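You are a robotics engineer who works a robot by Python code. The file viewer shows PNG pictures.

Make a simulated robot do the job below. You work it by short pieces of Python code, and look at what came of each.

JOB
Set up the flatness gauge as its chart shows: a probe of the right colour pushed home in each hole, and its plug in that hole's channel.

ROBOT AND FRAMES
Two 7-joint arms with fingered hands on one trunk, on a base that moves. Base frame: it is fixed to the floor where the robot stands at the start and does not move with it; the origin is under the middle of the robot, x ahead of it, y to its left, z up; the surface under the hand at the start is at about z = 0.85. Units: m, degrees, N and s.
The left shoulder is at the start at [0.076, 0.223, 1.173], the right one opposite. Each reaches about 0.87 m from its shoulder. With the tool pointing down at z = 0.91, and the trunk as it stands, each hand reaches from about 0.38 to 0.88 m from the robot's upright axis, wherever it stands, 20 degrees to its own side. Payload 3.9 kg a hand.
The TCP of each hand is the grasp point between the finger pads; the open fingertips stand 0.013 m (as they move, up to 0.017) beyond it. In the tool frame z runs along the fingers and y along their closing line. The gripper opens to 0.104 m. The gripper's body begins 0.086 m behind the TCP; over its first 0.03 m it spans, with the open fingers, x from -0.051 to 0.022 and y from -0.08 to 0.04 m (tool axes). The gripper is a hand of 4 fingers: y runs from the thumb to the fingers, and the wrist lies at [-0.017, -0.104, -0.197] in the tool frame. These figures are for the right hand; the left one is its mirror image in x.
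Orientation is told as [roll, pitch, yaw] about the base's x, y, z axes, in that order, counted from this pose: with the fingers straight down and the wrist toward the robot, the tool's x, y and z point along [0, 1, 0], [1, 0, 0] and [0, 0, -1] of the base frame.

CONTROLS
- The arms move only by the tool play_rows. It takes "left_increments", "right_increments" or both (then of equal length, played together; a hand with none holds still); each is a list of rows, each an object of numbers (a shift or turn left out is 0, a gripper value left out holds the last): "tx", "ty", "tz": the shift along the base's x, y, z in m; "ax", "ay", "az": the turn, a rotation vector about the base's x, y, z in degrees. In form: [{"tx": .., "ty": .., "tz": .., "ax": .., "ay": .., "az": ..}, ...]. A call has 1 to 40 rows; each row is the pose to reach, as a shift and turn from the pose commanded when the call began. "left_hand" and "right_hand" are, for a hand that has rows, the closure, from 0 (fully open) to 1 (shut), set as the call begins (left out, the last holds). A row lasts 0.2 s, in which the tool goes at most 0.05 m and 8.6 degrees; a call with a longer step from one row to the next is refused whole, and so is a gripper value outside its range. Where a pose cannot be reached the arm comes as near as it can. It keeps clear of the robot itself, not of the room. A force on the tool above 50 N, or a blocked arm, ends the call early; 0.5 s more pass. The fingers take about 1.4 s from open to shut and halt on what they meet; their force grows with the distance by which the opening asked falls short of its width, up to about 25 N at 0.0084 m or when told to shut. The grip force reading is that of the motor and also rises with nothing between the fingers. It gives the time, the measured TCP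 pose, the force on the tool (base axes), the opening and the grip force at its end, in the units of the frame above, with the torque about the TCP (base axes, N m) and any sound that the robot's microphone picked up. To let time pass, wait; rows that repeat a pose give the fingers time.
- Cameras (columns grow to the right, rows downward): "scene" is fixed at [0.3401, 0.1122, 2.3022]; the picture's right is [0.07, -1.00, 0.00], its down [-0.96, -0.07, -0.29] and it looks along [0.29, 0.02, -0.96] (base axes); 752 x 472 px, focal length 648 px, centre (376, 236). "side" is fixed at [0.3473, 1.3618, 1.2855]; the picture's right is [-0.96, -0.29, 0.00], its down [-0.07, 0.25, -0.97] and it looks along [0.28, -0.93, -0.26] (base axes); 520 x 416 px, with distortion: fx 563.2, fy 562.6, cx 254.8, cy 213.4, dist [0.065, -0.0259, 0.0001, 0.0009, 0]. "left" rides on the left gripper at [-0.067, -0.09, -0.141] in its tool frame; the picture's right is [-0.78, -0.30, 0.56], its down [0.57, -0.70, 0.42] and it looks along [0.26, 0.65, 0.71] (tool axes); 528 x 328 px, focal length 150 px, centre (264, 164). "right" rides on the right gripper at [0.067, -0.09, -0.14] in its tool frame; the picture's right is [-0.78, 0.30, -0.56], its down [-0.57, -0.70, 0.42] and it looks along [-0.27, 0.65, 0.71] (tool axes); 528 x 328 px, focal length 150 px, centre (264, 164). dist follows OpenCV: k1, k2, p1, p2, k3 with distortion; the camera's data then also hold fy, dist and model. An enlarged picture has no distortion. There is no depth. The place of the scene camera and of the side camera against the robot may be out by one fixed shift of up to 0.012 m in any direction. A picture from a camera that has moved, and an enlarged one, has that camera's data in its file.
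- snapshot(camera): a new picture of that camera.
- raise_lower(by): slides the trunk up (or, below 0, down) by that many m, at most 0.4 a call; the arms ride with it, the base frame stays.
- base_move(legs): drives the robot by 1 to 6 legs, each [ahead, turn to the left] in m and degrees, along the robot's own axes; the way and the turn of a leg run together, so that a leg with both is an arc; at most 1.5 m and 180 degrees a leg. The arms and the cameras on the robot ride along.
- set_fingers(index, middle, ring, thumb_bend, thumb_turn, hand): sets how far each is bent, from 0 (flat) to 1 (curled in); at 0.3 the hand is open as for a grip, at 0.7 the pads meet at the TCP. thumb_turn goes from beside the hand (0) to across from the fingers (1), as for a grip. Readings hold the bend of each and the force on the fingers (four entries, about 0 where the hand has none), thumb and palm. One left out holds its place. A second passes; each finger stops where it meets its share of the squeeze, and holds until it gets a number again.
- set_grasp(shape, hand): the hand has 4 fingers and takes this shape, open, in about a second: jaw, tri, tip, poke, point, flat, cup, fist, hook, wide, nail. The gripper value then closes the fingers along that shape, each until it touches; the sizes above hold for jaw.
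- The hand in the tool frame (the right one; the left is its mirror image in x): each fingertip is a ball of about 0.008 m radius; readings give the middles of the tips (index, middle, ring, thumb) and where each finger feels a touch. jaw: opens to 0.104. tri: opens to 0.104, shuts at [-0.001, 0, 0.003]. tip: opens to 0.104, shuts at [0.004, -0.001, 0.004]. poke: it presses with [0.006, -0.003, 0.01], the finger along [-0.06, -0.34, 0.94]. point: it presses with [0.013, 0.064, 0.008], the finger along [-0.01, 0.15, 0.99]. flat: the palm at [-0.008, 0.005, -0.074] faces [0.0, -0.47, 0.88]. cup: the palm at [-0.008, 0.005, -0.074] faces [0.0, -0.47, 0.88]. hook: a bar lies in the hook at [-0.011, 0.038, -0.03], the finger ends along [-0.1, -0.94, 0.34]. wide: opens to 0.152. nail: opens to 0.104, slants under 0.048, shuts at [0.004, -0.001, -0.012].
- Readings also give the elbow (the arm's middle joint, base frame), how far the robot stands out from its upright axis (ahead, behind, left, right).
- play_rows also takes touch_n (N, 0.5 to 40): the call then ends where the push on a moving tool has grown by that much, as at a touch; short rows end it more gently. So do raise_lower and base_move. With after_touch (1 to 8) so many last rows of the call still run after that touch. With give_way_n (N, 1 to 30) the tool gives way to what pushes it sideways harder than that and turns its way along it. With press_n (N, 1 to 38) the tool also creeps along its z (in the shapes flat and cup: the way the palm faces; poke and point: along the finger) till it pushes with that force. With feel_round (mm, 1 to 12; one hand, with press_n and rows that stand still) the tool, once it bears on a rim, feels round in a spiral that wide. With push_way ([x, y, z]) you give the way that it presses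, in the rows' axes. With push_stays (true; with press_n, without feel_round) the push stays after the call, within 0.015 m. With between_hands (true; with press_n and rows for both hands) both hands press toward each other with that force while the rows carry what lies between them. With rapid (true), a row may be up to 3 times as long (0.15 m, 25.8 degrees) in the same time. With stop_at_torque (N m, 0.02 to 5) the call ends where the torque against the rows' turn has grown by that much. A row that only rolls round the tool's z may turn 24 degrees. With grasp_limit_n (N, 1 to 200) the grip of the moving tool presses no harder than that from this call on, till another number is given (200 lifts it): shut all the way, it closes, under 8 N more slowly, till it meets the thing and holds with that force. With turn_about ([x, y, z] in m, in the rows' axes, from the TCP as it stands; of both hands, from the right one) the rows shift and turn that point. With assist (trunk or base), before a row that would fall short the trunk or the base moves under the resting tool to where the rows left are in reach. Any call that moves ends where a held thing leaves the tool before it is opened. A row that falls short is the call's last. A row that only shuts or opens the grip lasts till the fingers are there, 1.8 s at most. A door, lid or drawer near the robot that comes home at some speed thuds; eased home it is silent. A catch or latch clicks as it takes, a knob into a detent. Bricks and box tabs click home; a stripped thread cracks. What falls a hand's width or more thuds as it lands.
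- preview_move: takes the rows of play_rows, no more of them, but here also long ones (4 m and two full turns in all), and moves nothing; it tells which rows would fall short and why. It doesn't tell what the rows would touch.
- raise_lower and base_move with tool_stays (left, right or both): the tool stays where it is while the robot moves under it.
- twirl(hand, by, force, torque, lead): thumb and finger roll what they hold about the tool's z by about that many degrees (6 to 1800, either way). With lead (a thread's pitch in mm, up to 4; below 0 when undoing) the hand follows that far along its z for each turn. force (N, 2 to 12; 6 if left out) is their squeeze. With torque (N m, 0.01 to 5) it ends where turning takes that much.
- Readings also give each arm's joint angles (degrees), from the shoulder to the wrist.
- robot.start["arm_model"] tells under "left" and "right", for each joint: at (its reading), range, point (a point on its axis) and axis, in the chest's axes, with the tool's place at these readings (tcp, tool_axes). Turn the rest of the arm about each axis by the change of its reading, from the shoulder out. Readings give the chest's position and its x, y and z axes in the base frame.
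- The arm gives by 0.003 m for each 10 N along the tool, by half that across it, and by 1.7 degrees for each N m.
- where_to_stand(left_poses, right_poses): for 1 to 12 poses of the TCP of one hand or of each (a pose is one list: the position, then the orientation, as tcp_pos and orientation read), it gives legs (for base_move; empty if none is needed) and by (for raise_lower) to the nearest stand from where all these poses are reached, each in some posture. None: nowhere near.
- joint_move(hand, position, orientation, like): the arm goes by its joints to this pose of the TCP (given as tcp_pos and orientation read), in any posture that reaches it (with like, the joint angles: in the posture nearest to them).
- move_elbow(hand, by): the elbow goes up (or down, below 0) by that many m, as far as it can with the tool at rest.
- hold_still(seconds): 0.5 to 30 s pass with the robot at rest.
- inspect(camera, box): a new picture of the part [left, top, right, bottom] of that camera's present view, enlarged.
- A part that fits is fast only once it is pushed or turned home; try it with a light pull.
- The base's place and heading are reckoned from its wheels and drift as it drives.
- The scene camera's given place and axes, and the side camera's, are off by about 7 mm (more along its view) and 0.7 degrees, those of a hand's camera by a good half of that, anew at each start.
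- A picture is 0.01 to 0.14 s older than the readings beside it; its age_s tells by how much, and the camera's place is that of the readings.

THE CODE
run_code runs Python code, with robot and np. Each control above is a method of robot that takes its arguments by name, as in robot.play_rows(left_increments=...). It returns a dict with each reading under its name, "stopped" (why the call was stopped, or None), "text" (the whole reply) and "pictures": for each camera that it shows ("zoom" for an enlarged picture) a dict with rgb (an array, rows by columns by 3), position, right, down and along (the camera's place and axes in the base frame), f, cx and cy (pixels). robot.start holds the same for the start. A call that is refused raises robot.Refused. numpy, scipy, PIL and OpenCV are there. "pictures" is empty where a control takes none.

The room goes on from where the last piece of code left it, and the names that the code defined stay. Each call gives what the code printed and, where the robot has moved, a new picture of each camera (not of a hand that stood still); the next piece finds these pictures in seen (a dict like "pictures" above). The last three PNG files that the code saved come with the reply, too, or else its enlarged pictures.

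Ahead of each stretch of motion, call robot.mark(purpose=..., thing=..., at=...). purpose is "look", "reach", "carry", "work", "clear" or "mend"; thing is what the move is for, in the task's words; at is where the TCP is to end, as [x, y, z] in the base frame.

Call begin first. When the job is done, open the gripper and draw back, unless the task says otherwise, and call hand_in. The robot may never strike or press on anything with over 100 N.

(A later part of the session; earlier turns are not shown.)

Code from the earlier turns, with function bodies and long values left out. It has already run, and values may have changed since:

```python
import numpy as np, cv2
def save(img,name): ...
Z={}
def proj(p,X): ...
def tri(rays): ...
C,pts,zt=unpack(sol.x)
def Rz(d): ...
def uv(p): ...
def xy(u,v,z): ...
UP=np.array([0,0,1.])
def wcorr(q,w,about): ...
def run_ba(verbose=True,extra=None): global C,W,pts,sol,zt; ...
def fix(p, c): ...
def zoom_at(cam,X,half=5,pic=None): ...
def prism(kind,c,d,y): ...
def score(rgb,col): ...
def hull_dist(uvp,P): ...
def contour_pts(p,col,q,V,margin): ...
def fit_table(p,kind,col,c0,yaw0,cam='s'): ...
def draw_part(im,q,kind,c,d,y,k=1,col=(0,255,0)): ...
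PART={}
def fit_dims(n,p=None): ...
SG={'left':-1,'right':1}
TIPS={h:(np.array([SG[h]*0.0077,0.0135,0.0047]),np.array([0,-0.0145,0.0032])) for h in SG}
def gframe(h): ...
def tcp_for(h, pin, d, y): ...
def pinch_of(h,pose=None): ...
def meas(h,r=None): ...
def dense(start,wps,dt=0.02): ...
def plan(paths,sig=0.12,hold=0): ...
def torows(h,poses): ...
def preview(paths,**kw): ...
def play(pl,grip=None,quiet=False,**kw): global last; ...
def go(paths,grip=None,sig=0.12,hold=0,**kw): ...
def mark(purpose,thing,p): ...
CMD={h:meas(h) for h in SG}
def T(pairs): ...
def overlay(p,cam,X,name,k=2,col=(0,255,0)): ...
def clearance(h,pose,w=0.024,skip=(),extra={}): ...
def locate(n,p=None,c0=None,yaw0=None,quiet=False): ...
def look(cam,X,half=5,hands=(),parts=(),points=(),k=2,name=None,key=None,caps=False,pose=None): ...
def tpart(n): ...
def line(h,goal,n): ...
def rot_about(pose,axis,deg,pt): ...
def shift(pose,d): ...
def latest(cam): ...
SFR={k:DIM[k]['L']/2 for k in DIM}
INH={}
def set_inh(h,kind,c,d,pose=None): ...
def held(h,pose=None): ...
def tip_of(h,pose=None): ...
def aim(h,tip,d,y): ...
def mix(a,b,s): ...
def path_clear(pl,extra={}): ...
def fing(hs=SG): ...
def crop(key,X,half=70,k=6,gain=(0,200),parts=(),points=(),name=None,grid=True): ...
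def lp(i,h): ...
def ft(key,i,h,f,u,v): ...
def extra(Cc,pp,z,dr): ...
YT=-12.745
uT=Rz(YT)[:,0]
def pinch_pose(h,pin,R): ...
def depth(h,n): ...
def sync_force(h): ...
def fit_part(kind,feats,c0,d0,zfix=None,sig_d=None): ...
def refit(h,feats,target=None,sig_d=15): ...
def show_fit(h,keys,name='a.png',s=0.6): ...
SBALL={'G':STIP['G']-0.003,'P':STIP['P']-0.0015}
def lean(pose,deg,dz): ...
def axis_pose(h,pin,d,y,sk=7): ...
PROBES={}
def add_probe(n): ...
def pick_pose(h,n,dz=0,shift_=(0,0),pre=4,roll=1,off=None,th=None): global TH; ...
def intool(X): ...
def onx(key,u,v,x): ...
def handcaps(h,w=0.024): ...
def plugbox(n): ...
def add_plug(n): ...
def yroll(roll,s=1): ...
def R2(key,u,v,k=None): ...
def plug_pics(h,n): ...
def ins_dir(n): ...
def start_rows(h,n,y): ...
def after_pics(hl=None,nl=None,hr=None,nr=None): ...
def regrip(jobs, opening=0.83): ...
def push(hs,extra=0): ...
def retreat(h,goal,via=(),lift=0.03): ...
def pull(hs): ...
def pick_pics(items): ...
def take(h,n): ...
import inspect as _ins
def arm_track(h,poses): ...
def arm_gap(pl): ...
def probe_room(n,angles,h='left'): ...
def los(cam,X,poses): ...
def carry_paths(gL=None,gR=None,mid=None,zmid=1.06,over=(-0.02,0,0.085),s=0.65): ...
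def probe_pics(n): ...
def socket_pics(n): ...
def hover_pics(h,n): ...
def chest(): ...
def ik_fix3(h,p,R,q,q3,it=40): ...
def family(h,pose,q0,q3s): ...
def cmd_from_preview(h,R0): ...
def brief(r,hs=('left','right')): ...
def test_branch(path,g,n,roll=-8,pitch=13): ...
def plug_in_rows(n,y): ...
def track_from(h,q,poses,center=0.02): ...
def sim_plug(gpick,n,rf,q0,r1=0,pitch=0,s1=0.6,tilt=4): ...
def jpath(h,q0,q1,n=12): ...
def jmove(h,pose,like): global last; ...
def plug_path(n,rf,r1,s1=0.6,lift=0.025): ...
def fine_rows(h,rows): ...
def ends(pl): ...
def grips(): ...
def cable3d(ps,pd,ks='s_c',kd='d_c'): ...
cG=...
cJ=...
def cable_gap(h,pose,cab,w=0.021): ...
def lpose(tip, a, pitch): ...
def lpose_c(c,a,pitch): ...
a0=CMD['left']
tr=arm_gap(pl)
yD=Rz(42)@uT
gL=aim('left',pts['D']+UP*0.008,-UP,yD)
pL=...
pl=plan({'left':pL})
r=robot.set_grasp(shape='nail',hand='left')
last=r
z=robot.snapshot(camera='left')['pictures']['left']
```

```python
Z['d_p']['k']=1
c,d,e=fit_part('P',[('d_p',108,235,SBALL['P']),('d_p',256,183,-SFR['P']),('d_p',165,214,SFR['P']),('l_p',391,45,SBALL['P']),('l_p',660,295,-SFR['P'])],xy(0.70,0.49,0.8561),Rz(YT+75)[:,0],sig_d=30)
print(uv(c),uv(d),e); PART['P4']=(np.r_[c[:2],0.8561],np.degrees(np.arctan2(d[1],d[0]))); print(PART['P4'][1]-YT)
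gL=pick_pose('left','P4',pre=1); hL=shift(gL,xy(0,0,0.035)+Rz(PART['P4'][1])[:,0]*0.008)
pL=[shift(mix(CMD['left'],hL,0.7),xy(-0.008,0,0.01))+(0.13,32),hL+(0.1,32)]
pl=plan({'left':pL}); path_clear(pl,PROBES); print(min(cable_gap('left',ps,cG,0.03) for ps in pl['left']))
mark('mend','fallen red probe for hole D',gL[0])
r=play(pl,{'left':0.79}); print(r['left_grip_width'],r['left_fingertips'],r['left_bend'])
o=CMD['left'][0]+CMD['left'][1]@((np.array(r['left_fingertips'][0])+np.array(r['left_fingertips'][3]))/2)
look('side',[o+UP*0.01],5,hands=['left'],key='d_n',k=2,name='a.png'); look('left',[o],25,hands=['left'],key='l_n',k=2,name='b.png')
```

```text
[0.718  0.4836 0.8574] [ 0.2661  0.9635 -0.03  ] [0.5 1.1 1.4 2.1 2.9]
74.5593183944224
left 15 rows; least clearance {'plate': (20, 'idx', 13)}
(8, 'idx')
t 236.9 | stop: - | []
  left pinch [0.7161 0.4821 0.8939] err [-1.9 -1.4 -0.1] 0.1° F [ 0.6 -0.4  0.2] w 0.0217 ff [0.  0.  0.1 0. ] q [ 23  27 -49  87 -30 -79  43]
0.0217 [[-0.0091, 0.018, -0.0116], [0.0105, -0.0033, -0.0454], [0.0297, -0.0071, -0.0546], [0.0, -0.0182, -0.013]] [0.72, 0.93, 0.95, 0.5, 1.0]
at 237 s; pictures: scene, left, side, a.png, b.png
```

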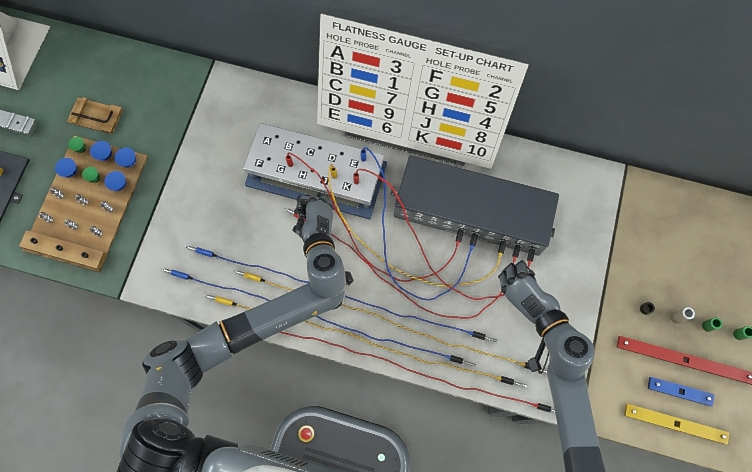

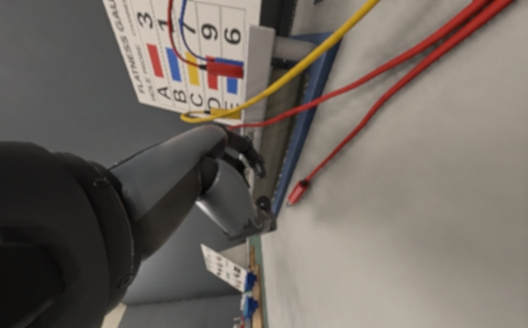

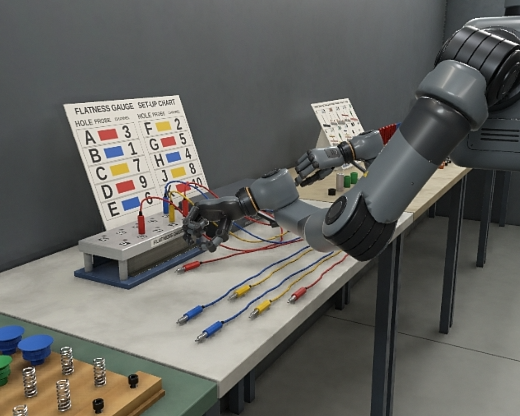

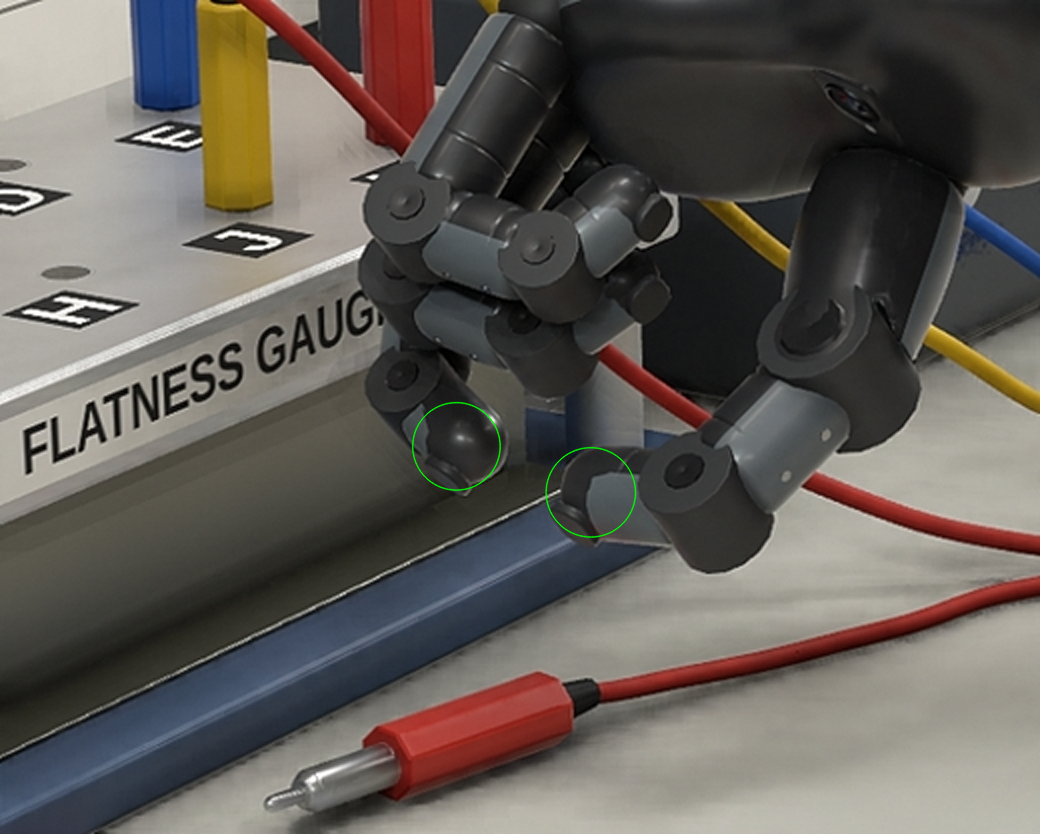

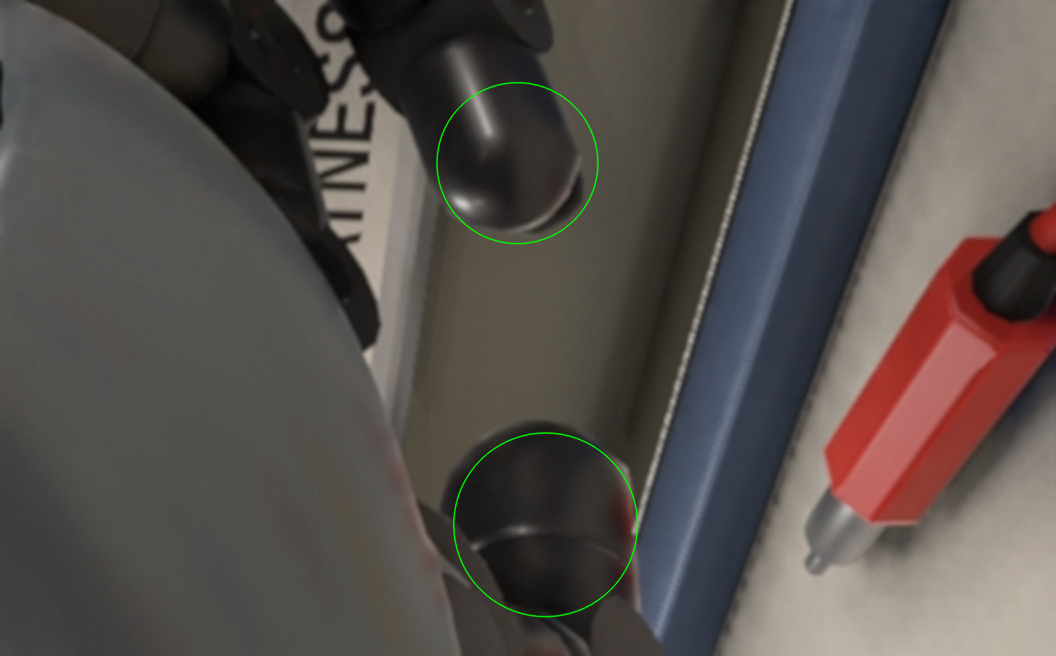

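```python
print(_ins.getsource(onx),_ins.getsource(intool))
def onx_h(key,u,v,x,h='left',k=None):
    o,w=R2(key,u,v,k); p,R=meas(h); o=R.T@(o-p); w=R.T@w; return o+w*(x-o[0])/w[0]
z=zoom_at('side',[o],0.4,seen['side']) if False else None
Z['d_n']['k']=2
oo=o+UP*0.004
im=crop('d_n',oo,85,6,(5,150),name='a.png')
o1,w1=R2('d_n',590,490); p,R=meas('left'); print('view dir in tool',np.round(R.T@w1,2),'down in tool',np.round(R.T@-UP,2))
for nm,u,v,x in (('thumb IP',683,468,0.0085),('thumb MP',812,325,0.010),('index DIP',402,372,-0.0095+0.007)): print(nm,np.round(onx_h('d_n',u,v,x),4))
print(Z['d_n']['rgb'].shape,Z['d_n']['f'])
```

```text
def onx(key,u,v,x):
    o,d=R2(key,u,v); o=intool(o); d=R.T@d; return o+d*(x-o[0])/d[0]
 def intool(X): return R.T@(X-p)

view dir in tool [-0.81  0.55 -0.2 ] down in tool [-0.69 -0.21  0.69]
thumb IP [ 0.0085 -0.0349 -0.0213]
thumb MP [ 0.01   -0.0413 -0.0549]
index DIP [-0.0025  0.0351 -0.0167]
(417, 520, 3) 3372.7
at 237 s; pictures: a.png
```

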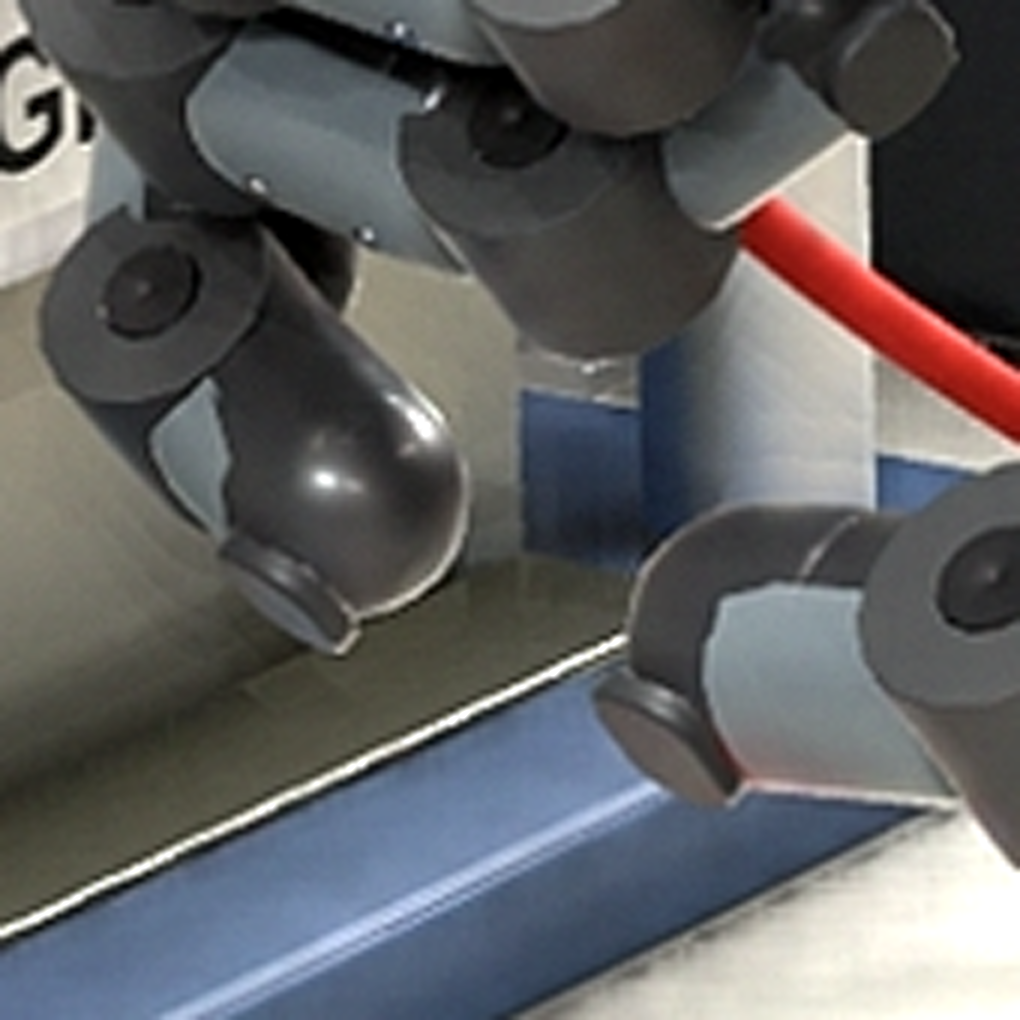

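```python
TIPS_TIP=dict(TIPS); SHAPE={'left':'nail','right':'tip'}
TIPS['left']=(np.array([-0.0082,0.0132,-0.0118]),np.array([0.0,-0.0138,-0.0129]))
_handcaps_tip=handcaps
def handcaps(h,w=0.024):
    cs=_handcaps_tip(h,w)
    if SHAPE[h]!='nail': return cs
    s=SG[h]; e=(w-0.0217)/2; A=lambda x,y,z:np.array([s*x,y,z])
    ti=A(0.009,0.018+e,-0.0116); di=A(0.0105,0.0355+e,-0.018); pi_=A(0.013,0.05+e*0.5,-0.04); mi=A(0.013,0.029,-0.077)
    tt=A(0,-0.0182-e,-0.013); td=A(0,-0.0349-e,-0.0213); tm=A(0,-0.0413-e*0.5,-0.0549); tb=A(0.002,-0.026,-0.09)
    new=[('idx',mi,pi_,0.0095),('idx',pi_,di,0.008),('itip',di,ti,0.0075),('idip',di+A(-0.004,0,0),di+A(0.004,0,0),0.007),('thumb',tb,tm,0.015),('thumb',tm,td,0.0095),('ttip',td,tt,0.0085),('tip_ip',td+A(-0.004,0,0),td+A(0.004,0,0),0.0085)]
    return new+[c_ for c_ in cs if c_[0] in('mr','palm','wrist','cam')]
# refine the probe's place with the present pictures
look('side',[PART['P4'][0]],5,key='d_p'); k_,c_,d_,y_=tpart('P4')
a=crop('d_p',c_+d_*0.012,100,3,(10,220),parts=[tpart('P4')],points=[c_+d_*SBALL['P']])
look('scene',[c_],6,key='s_p'); b=crop('s_p',c_+d_*0.02,100,3,(10,220),parts=[tpart('P4')],points=[c_+d_*SBALL['P']])
save(np.hstack([a,b]),'a.png'); im=look('left',[c_],15,[],[tpart('P4')],key='l_p',k=1,name='b.png')
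gL=pick_pose('left','P4',pre=2,dz=-0.0005); print(clearance('left',gL,0.0217,extra=PROBES),cable_gap('left',gL,cG),clearance('left',shift(gL,UP*0.02),0.0217,extra=PROBES))
probe_room('D',(0,10,20,30,40))
```

```text
{'plate': (17, 'idx'), 'gbase': (1, 'idip'), 'under': (5, 'idx'), 'table': (-1, 'tip_ip')} (4, 'idx') {'plate': (3, 'idx'), 'gbase': (17, 'idip'), 'under': (5, 'idx'), 'table': (19, 'tip_ip')}
0 {'plate': (1, 'mr'), 'chart': (4, 'idx'), 'prJ': (10, 'thumb')} wrist [0.774 0.545 1.107] elbow [0.423 0.542 1.121] err 0.0000 margin 43 [ 49.  20. -12.  50.  49. -59.  40.]
10 {'plate': (1, 'mr'), 'chart': (9, 'idx'), 'prJ': (8, 'thumb')} wrist [0.755 0.527 1.107] elbow [0.405 0.541 1.097] err 0.0000 margin 41 [ 44.  18. -13.  59.  37. -58.  56.]
20 {'plate': (1, 'mr'), 'chart': (16, 'idx'), 'prG': (16, 'palm'), 'prJ': (6, 'thumb')} wrist [0.74  0.506 1.107] elbow [0.392 0.535 1.081] err 0.0000 margin 39 [ 40.  16. -13.  63.  26. -58.  71.]
30 {'plate': (1, 'mr'), 'prG': (13, 'palm'), 'prJ': (5, 'thumb')} wrist [0.728 0.482 1.107] elbow [0.384 0.526 1.071] err 0.0000 margin 37 [ 39.  14. -14.  66.  15. -59.  85.]
40 {'plate': (1, 'mr'), 'prG': (14, 'palm'), 'prJ': (6, 'thumb')} wrist [0.721 0.457 1.107] elbow [0.38  0.514 1.066] err 0.0000 margin 34 [ 38.  11. -15.  66.   4. -61.  98.]
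at 237 s; pictures: a.png, b.png
```

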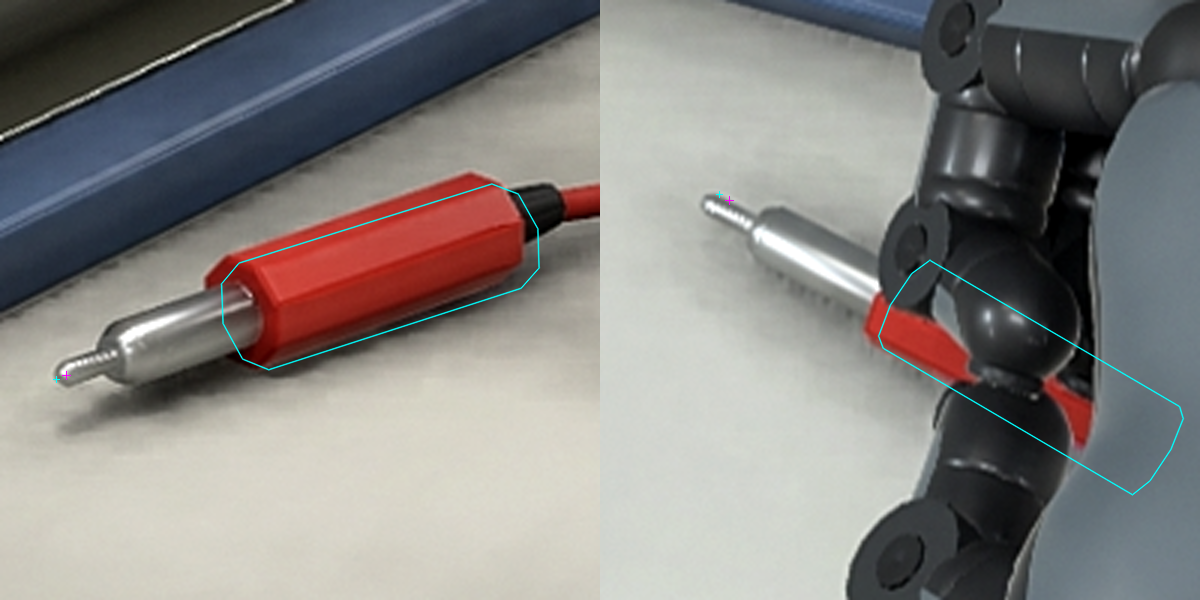

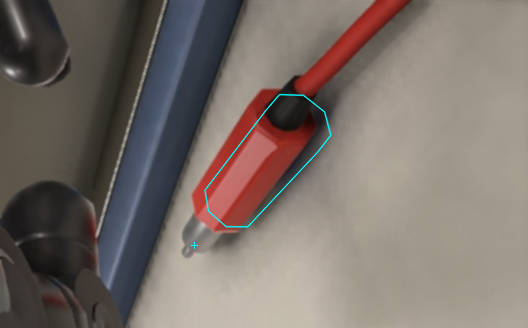

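```python
Z['l_p']['k']=1
c,d,e=fit_part('P',[('d_pc',68,374,SBALL['P']),('d_pc',236,311,SFR['P']),('s_pc',111,205,SBALL['P']),('s_pc',268,292,None),('l_p',289,113,-SFR['P']),('l_p',188,251,SBALL['P'])],PART['P4'][0],Rz(YT+75)[:,0],sig_d=30)
print(uv(c),uv(d),e); PART['P4']=(np.r_[c[:2],0.8561],np.degrees(np.arctan2(d[1],d[0]))); print(PART['P4'][1]-YT)
def draw_caps(im,q,h,pose,w,k):
    p,R=pose
    for nm,a,b,rad in handcaps(h,w):
        if nm in('wrist','palm','mr'): continue
        for X in (p+R@a,p+R@b):
            u=(proj(q,X)+0.5)*k-0.5; rr=k*q['f']*rad/((X-q['position'])@q['along']); cv2.circle(im,(int(u[0]),int(u[1])),int(rr),(0,255,0),1,cv2.LINE_AA)
im=look('scene',[xy(0.71,0.45,0.92)],6,key='s_n',k=2,points=[xy(0.773,v,0.9302) for v in (0.42,0.46,0.5)]+[xy(0.758,v,0.86) for v in (0.40,0.44,0.54)]); draw_caps(im,fix(Z['s_n'],'s'),'left',meas('left'),0.0217,2); save(im,'a.png')
im=look('right',[xy(0.68,0.44,0.91)],20,key='r_n',k=2); draw_caps(im,fix(Z['r_n'],'r'),'left',meas('left'),0.0217,2); save(im,'b.png')
```

```text
[0.7195 0.485  0.8569] [0.1979 0.9802 0.0088] [0.2 0.9 0.4 0.8 0.5 1. ]
78.58621983040337
at 237 s; pictures: a.png, b.png
```

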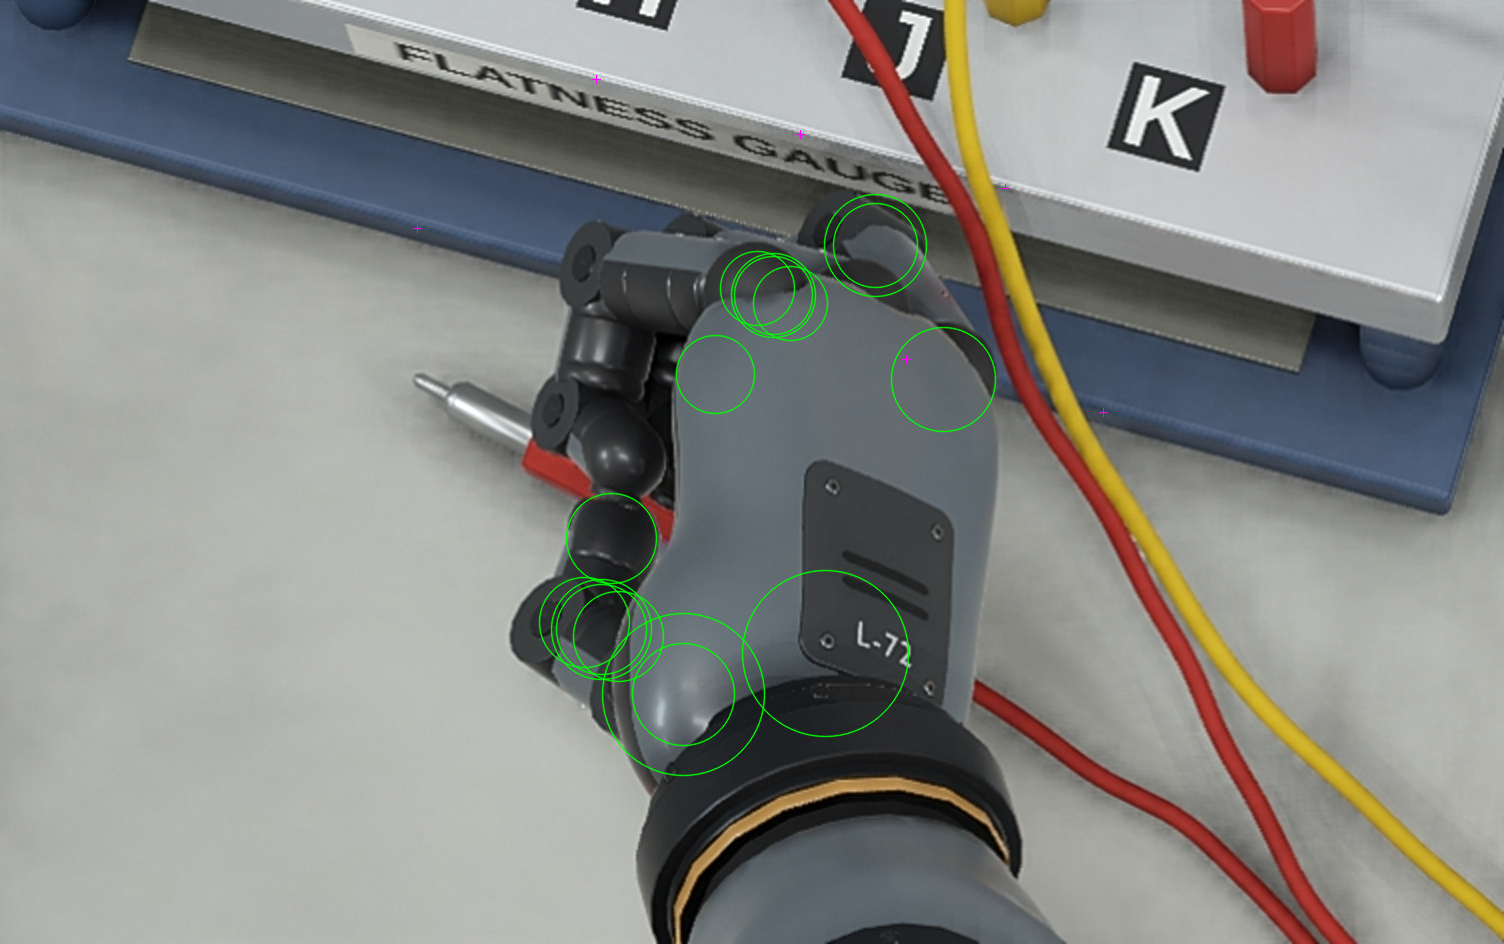

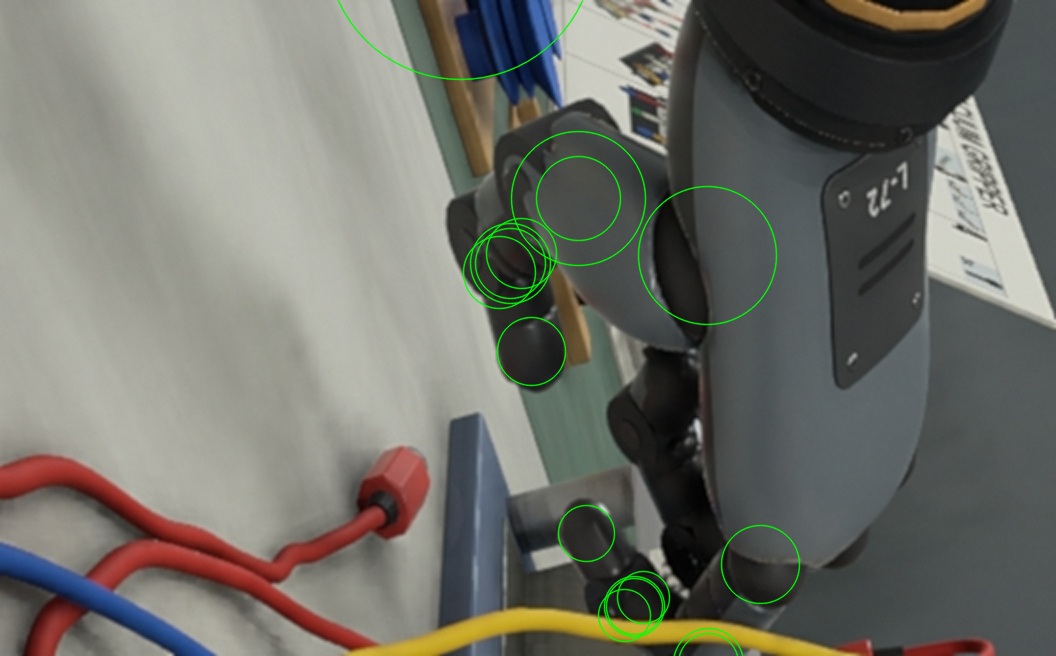

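```python
_h2=handcaps
def handcaps(h,w=0.024):
    cs=_handcaps_tip(h,w)
    if SHAPE[h]!='nail': return cs
    s=SG[h]; e=(w-0.0217)/2; A=lambda x,y,z:np.array([s*x,y,z])
    ti=A(0.009,0.018+e,-0.0116); di=A(0.0105,0.0355+e,-0.018); pi_=A(0.011,0.049+e*0.7,-0.038); mi=A(0.013,0.029,-0.077)
    tt=A(0,-0.0182-e,-0.013); td=A(0,-0.0385-e,-0.0165); tm=A(0,-0.046-e*0.5,-0.05); tb=A(0.002,-0.026,-0.09)
    new=[('idx',mi,pi_,0.009),('idx',pi_,di,0.008),('itip',di,ti,0.0072),('idip',di+A(-0.003,0,0),di+A(0.003,0,0),0.0065),('thumb',tb,tm,0.015),('thumb',tm,td,0.008),('ttip',td,tt,0.008),('tip_ip',td+A(-0.003,0,0),td+A(0.003,0,0),0.008)]
    return new+[c_ for c_ in cs if c_[0] in('mr','palm','wrist','cam')]
print('now',clearance('left',meas('left'),0.0217,extra=PROBES))
for pre in (2,-3,-7):
    for w in (0.0217,0.0175):
        g=pick_pose('left','P4',pre=pre,dz=-0.0005,shift_=(-0.001,0)); print(pre,w,[clearance('left',shift(g,UP*z),w,extra=PROBES) for z in (0,0.015,0.03)])
```

```text
now {'plate': (8, 'idx'), 'under': (18, 'idx')}
2 0.0217 [{'plate': (16, 'idx'), 'gbase': (0, 'idip'), 'under': (4, 'idx'), 'table': (-4, 'tip_ip')}, {'plate': (5, 'idx'), 'gbase': (13, 'idip'), 'under': (4, 'idx'), 'table': (11, 'tip_ip')}, {'plate': (2, 'idx'), 'under': (4, 'idx')}]
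2 0.0175 [{'plate': (17, 'idx'), 'gbase': (2, 'idx'), 'under': (5, 'idx'), 'table': (-3, 'tip_ip')}, {'plate': (6, 'idx'), 'gbase': (13, 'idip'), 'under': (5, 'idx'), 'table': (12, 'tip_ip')}, {'plate': (3, 'idx'), 'under': (5, 'idx')}]
-3 0.0217 [{'plate': (18, 'idx'), 'gbase': (1, 'idx'), 'under': (6, 'idx'), 'table': (-4, 'tip_ip')}, {'plate': (6, 'idx'), 'gbase': (13, 'idip'), 'under': (6, 'idx'), 'table': (11, 'tip_ip')}, {'plate': (4, 'idx'), 'under': (6, 'idx')}]
-3 0.0175 [{'plate': (19, 'idx'), 'gbase': (2, 'idx'), 'under': (7, 'idx'), 'table': (-3, 'tip_ip')}, {'plate': (8, 'idx'), 'gbase': (14, 'idip'), 'under': (7, 'idx'), 'table': (12, 'tip_ip')}, {'plate': (5, 'idx'), 'under': (7, 'idx')}]
-7 0.0217 [{'plate': (19, 'idx'), 'gbase': (2, 'idx'), 'under': (8, 'idx'), 'table': (-4, 'tip_ip')}, {'plate': (8, 'idx'), 'gbase': (14, 'idip'), 'under': (8, 'idx'), 'table': (11, 'tip_ip')}, {'plate': (6, 'idx'), 'under': (8, 'idx')}]
-7 0.0175 [{'gbase': (3, 'idx'), 'under': (9, 'idx'), 'table': (-3, 'tip_ip')}, {'plate': (10, 'idx'), 'gbase': (14, 'idip'), 'under': (9, 'idx'), 'table': (12, 'tip_ip')}, {'plate': (7, 'idx'), 'under': (9, 'idx')}]
at 237 s; pictures: none, as the robot has not moved
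```

```python
Z['s_n']['k']=2; Z['r_n']['k']=2
p,R=meas('left')
for nm,obs in (('thumb IP face',[('d_n',683,468),('s_n',541,620)]),('ring PIP face',[('d_n',403,203),('s_n',584,262)]),('ring DIP face',[('d_n',538,246),('s_n',553,412)])):
    X=tri([R2(*o_) for o_ in obs]); X=X[0] if isinstance(X,tuple) else X; print(nm,np.round(R.T@(X-p),4),np.round(uv(X),4))
print([np.round(uv(p+R@np.array(t)),4) for t in last['left_fingertips']])
im=crop('d_n',p+R@np.array([0,-0.03,-0.016]),70,6,(5,170),name='a.png')
im=look('right',[p+R@np.array([0,-0.025,-0.016])],6,key='r_n2',k=2,name='b.png')
```

```text
thumb IP face [ 0.0125 -0.0376 -0.0203] [0.6735 0.4808 0.9141]
ring PIP face [ 0.0405  0.0253 -0.0338] [0.7295 0.4853 0.9561]
ring DIP face [ 0.0378 -0.0023 -0.0383] [0.7019 0.483  0.9515]
[array([0.7311, 0.4658, 0.9049]), array([0.7014, 0.4586, 0.9373]), array([0.6942, 0.4664, 0.9561]), array([0.6949, 0.475 , 0.9045])]
at 237 s; pictures: a.png, b.png
```

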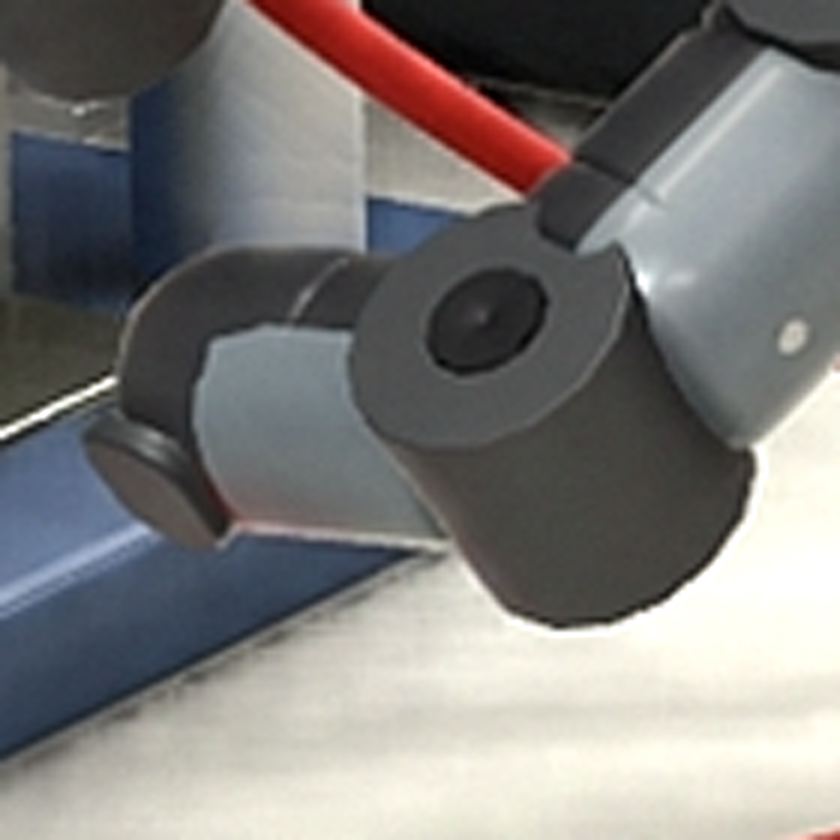

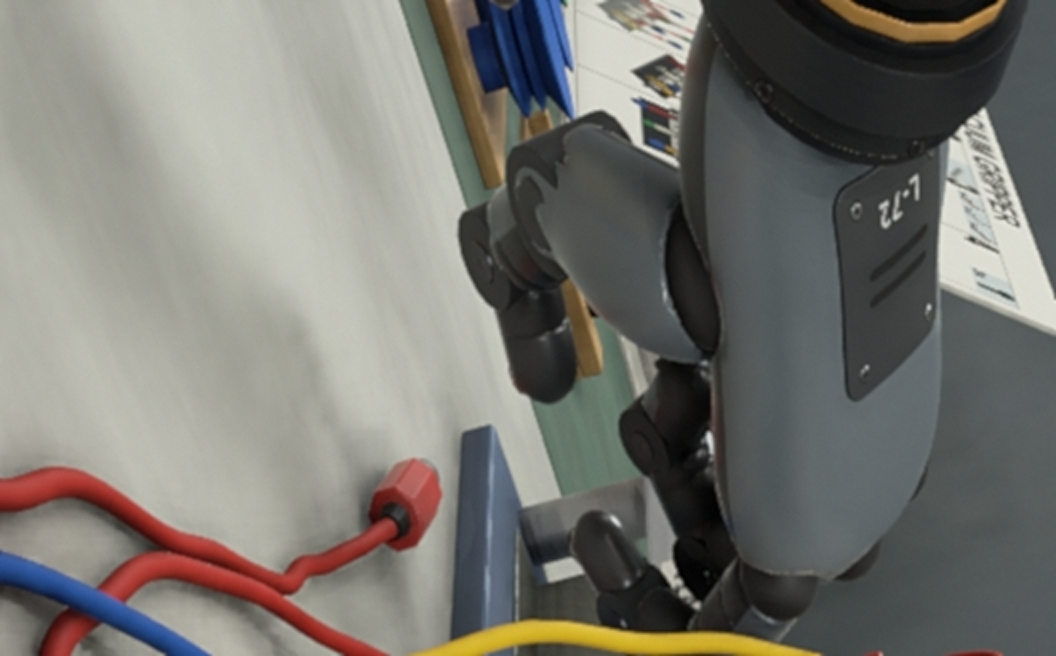

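```python
def handcaps(h,w=0.024):
    cs=_handcaps_tip(h,w)
    if SHAPE[h]!='nail': return cs
    s=SG[h]; e=(w-0.0217)/2; A=lambda x,y,z:np.array([s*x,y,z])
    ti=A(0.009,0.018+e,-0.0116); di=A(0.0105,0.0355+e,-0.018); pi_=A(0.011,0.049+e*0.7,-0.038); mi=A(0.013,0.029,-0.077)
    tt=A(0,-0.0182-e,-0.013); td=A(-0.0035,-0.0376-e,-0.0203); tm=A(-0.003,-0.045-e*0.5,-0.054); tb=A(0.002,-0.026,-0.09)
    new=[('idx',mi,pi_,0.009),('idx',pi_,di,0.008),('itip',di,ti,0.0072),('idip',di+A(-0.003,0,0),di+A(0.003,0,0),0.0065),('thumb',tb,tm,0.015),('thumb',tm,td,0.008),('ttip',td,tt,0.008),('tip_ip',td+A(-0.004,0,0),td+A(0.004,0,0),0.009)]
    return new+[c_ for c_ in cs if c_[0] in('mr','palm','wrist','cam')]
gL=pick_pose('left','P4',pre=-3,dz=-0.0007,shift_=(-0.001,0),roll=-1)
print(clearance('left',gL,0.018,extra=PROBES),np.round(uv(gL[0]-CMD['left'][0]),4))
pL=[shift(gL,xy(-0.002,0,0.022))+(0.05,),shift(gL,UP*0.01)+(0.04,),gL+(0.02,)]
pl=plan({'left':pL}); path_clear(pl,PROBES)
r=play(pl,{'left':0.825},touch_n=5); fing({'left':-1})
def nail_pics(n):
    k_,c_,d_,y_=tpart(n); o=pinch_of('left',meas('left'))[0]
    look('side',[o],5,key='d_p'); a=crop('d_p',o+UP*0.004,100,4,(5,200)); save(a,'a.png')
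    look('left',[o],18,['left'],[tpart(n)],key='l_p',k=1,name='b.png'); Z['l_p']['k']=1
nail_pics('P4'); im=look('right',[pinch_of('left')[0]],6,key='r_n2',k=2,name='c.png')
```

```text
{'plate': (18, 'idx'), 'gbase': (3, 'idx'), 'under': (8, 'idx'), 'table': (-1, 'tip_ip')} [ 0.0021  0.005  -0.0468]
left 10 rows; least clearance {'plate': (9, 'idx', 0), 'under': (9, 'idx', 5), 'gbase': (4, 'idx', 8), 'table': (-1, 'tip_ip', 9)}
t 239.5 | stop: - | []
  left pinch [0.7155 0.4751 0.86  ] err [-1.3 -2.1  1.7] 0.4° F [0.  0.4 0.8] w 0.0185 ff [0.1 0.  0.  2.3] q [ 23  26 -51  79 -34 -74  52]
left [[-0.0093, 0.0163, -0.0118], [0.0006, -0.0168, -0.013]] touch [None, None, None, [-0.0045, -0.021, -0.0052]] [0.1, 0.0, 0.0, 0.1, 2.3, 0.1] [0.72, 0.93, 0.95, 0.5, 1.0]
at 240 s; pictures: scene, left, side, a.png, b.png, c.png
```

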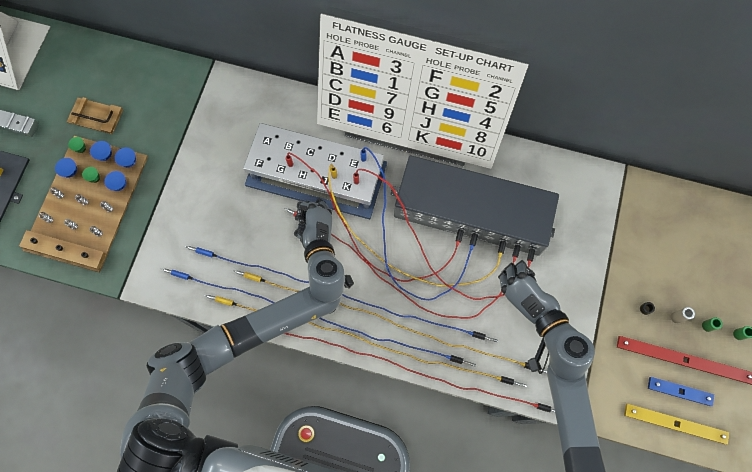

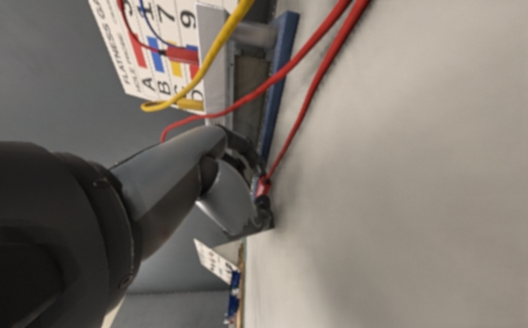

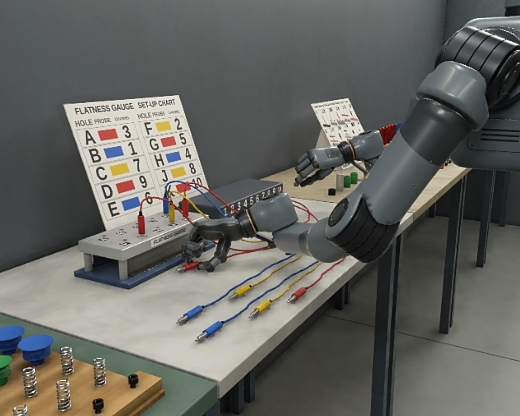

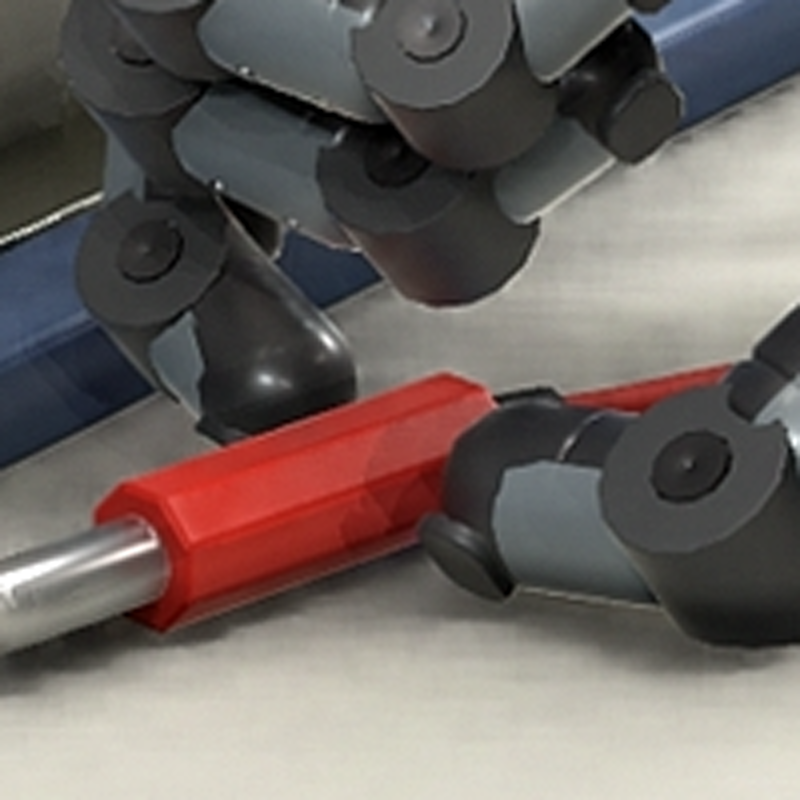

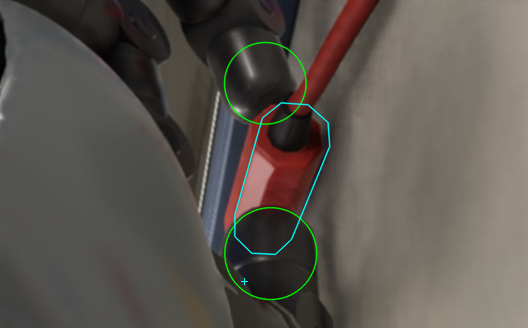

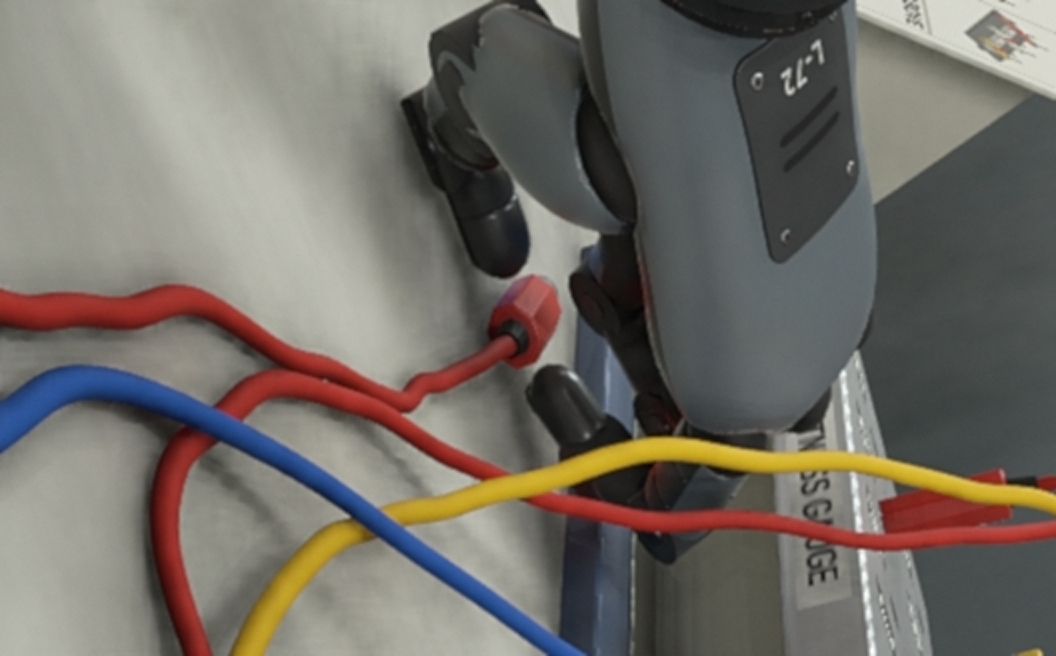

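```python
r=play({'left':[CMD['left']]*4},{'left':1.0},grasp_limit_n=9); fing({'left':-1}); grips()
nail_pics('P4'); im=look('right',[pinch_of('left')[0]],6,key='r_n2',k=1); save(crop('r_n2',pinch_of('left')[0],70,6,(0,200)),'c.png')
```

```text
t 240.9 | stop: - | []
  left pinch [0.7161 0.4761 0.8598] err [-0.7 -1.   1.5] 0.5° F [-0.7 -0.6  1.5] w 0.0091 ff [3.6 0.1 0.  3.2] q [ 23  26 -51  79 -34 -74  52]
left [[-0.0073, 0.01, -0.0121], [0.0, -0.0154, -0.0134]] touch [[-0.0071, 0.0051, -0.0096], None, None, [-0.0026, -0.0083, -0.0111]] [3.6, 0.1, 0.0, 0.1, 3.2, 0.0] [0.74, 0.98, 0.99, 0.5, 1.0]
left w 0.0091 [3.6 3.2] contacts d,y,n [0.9 6.1 2.7] [ 0.5 -8.   1.7]
at 241 s; pictures: scene, left, side, a.png, b.png, c.png
```

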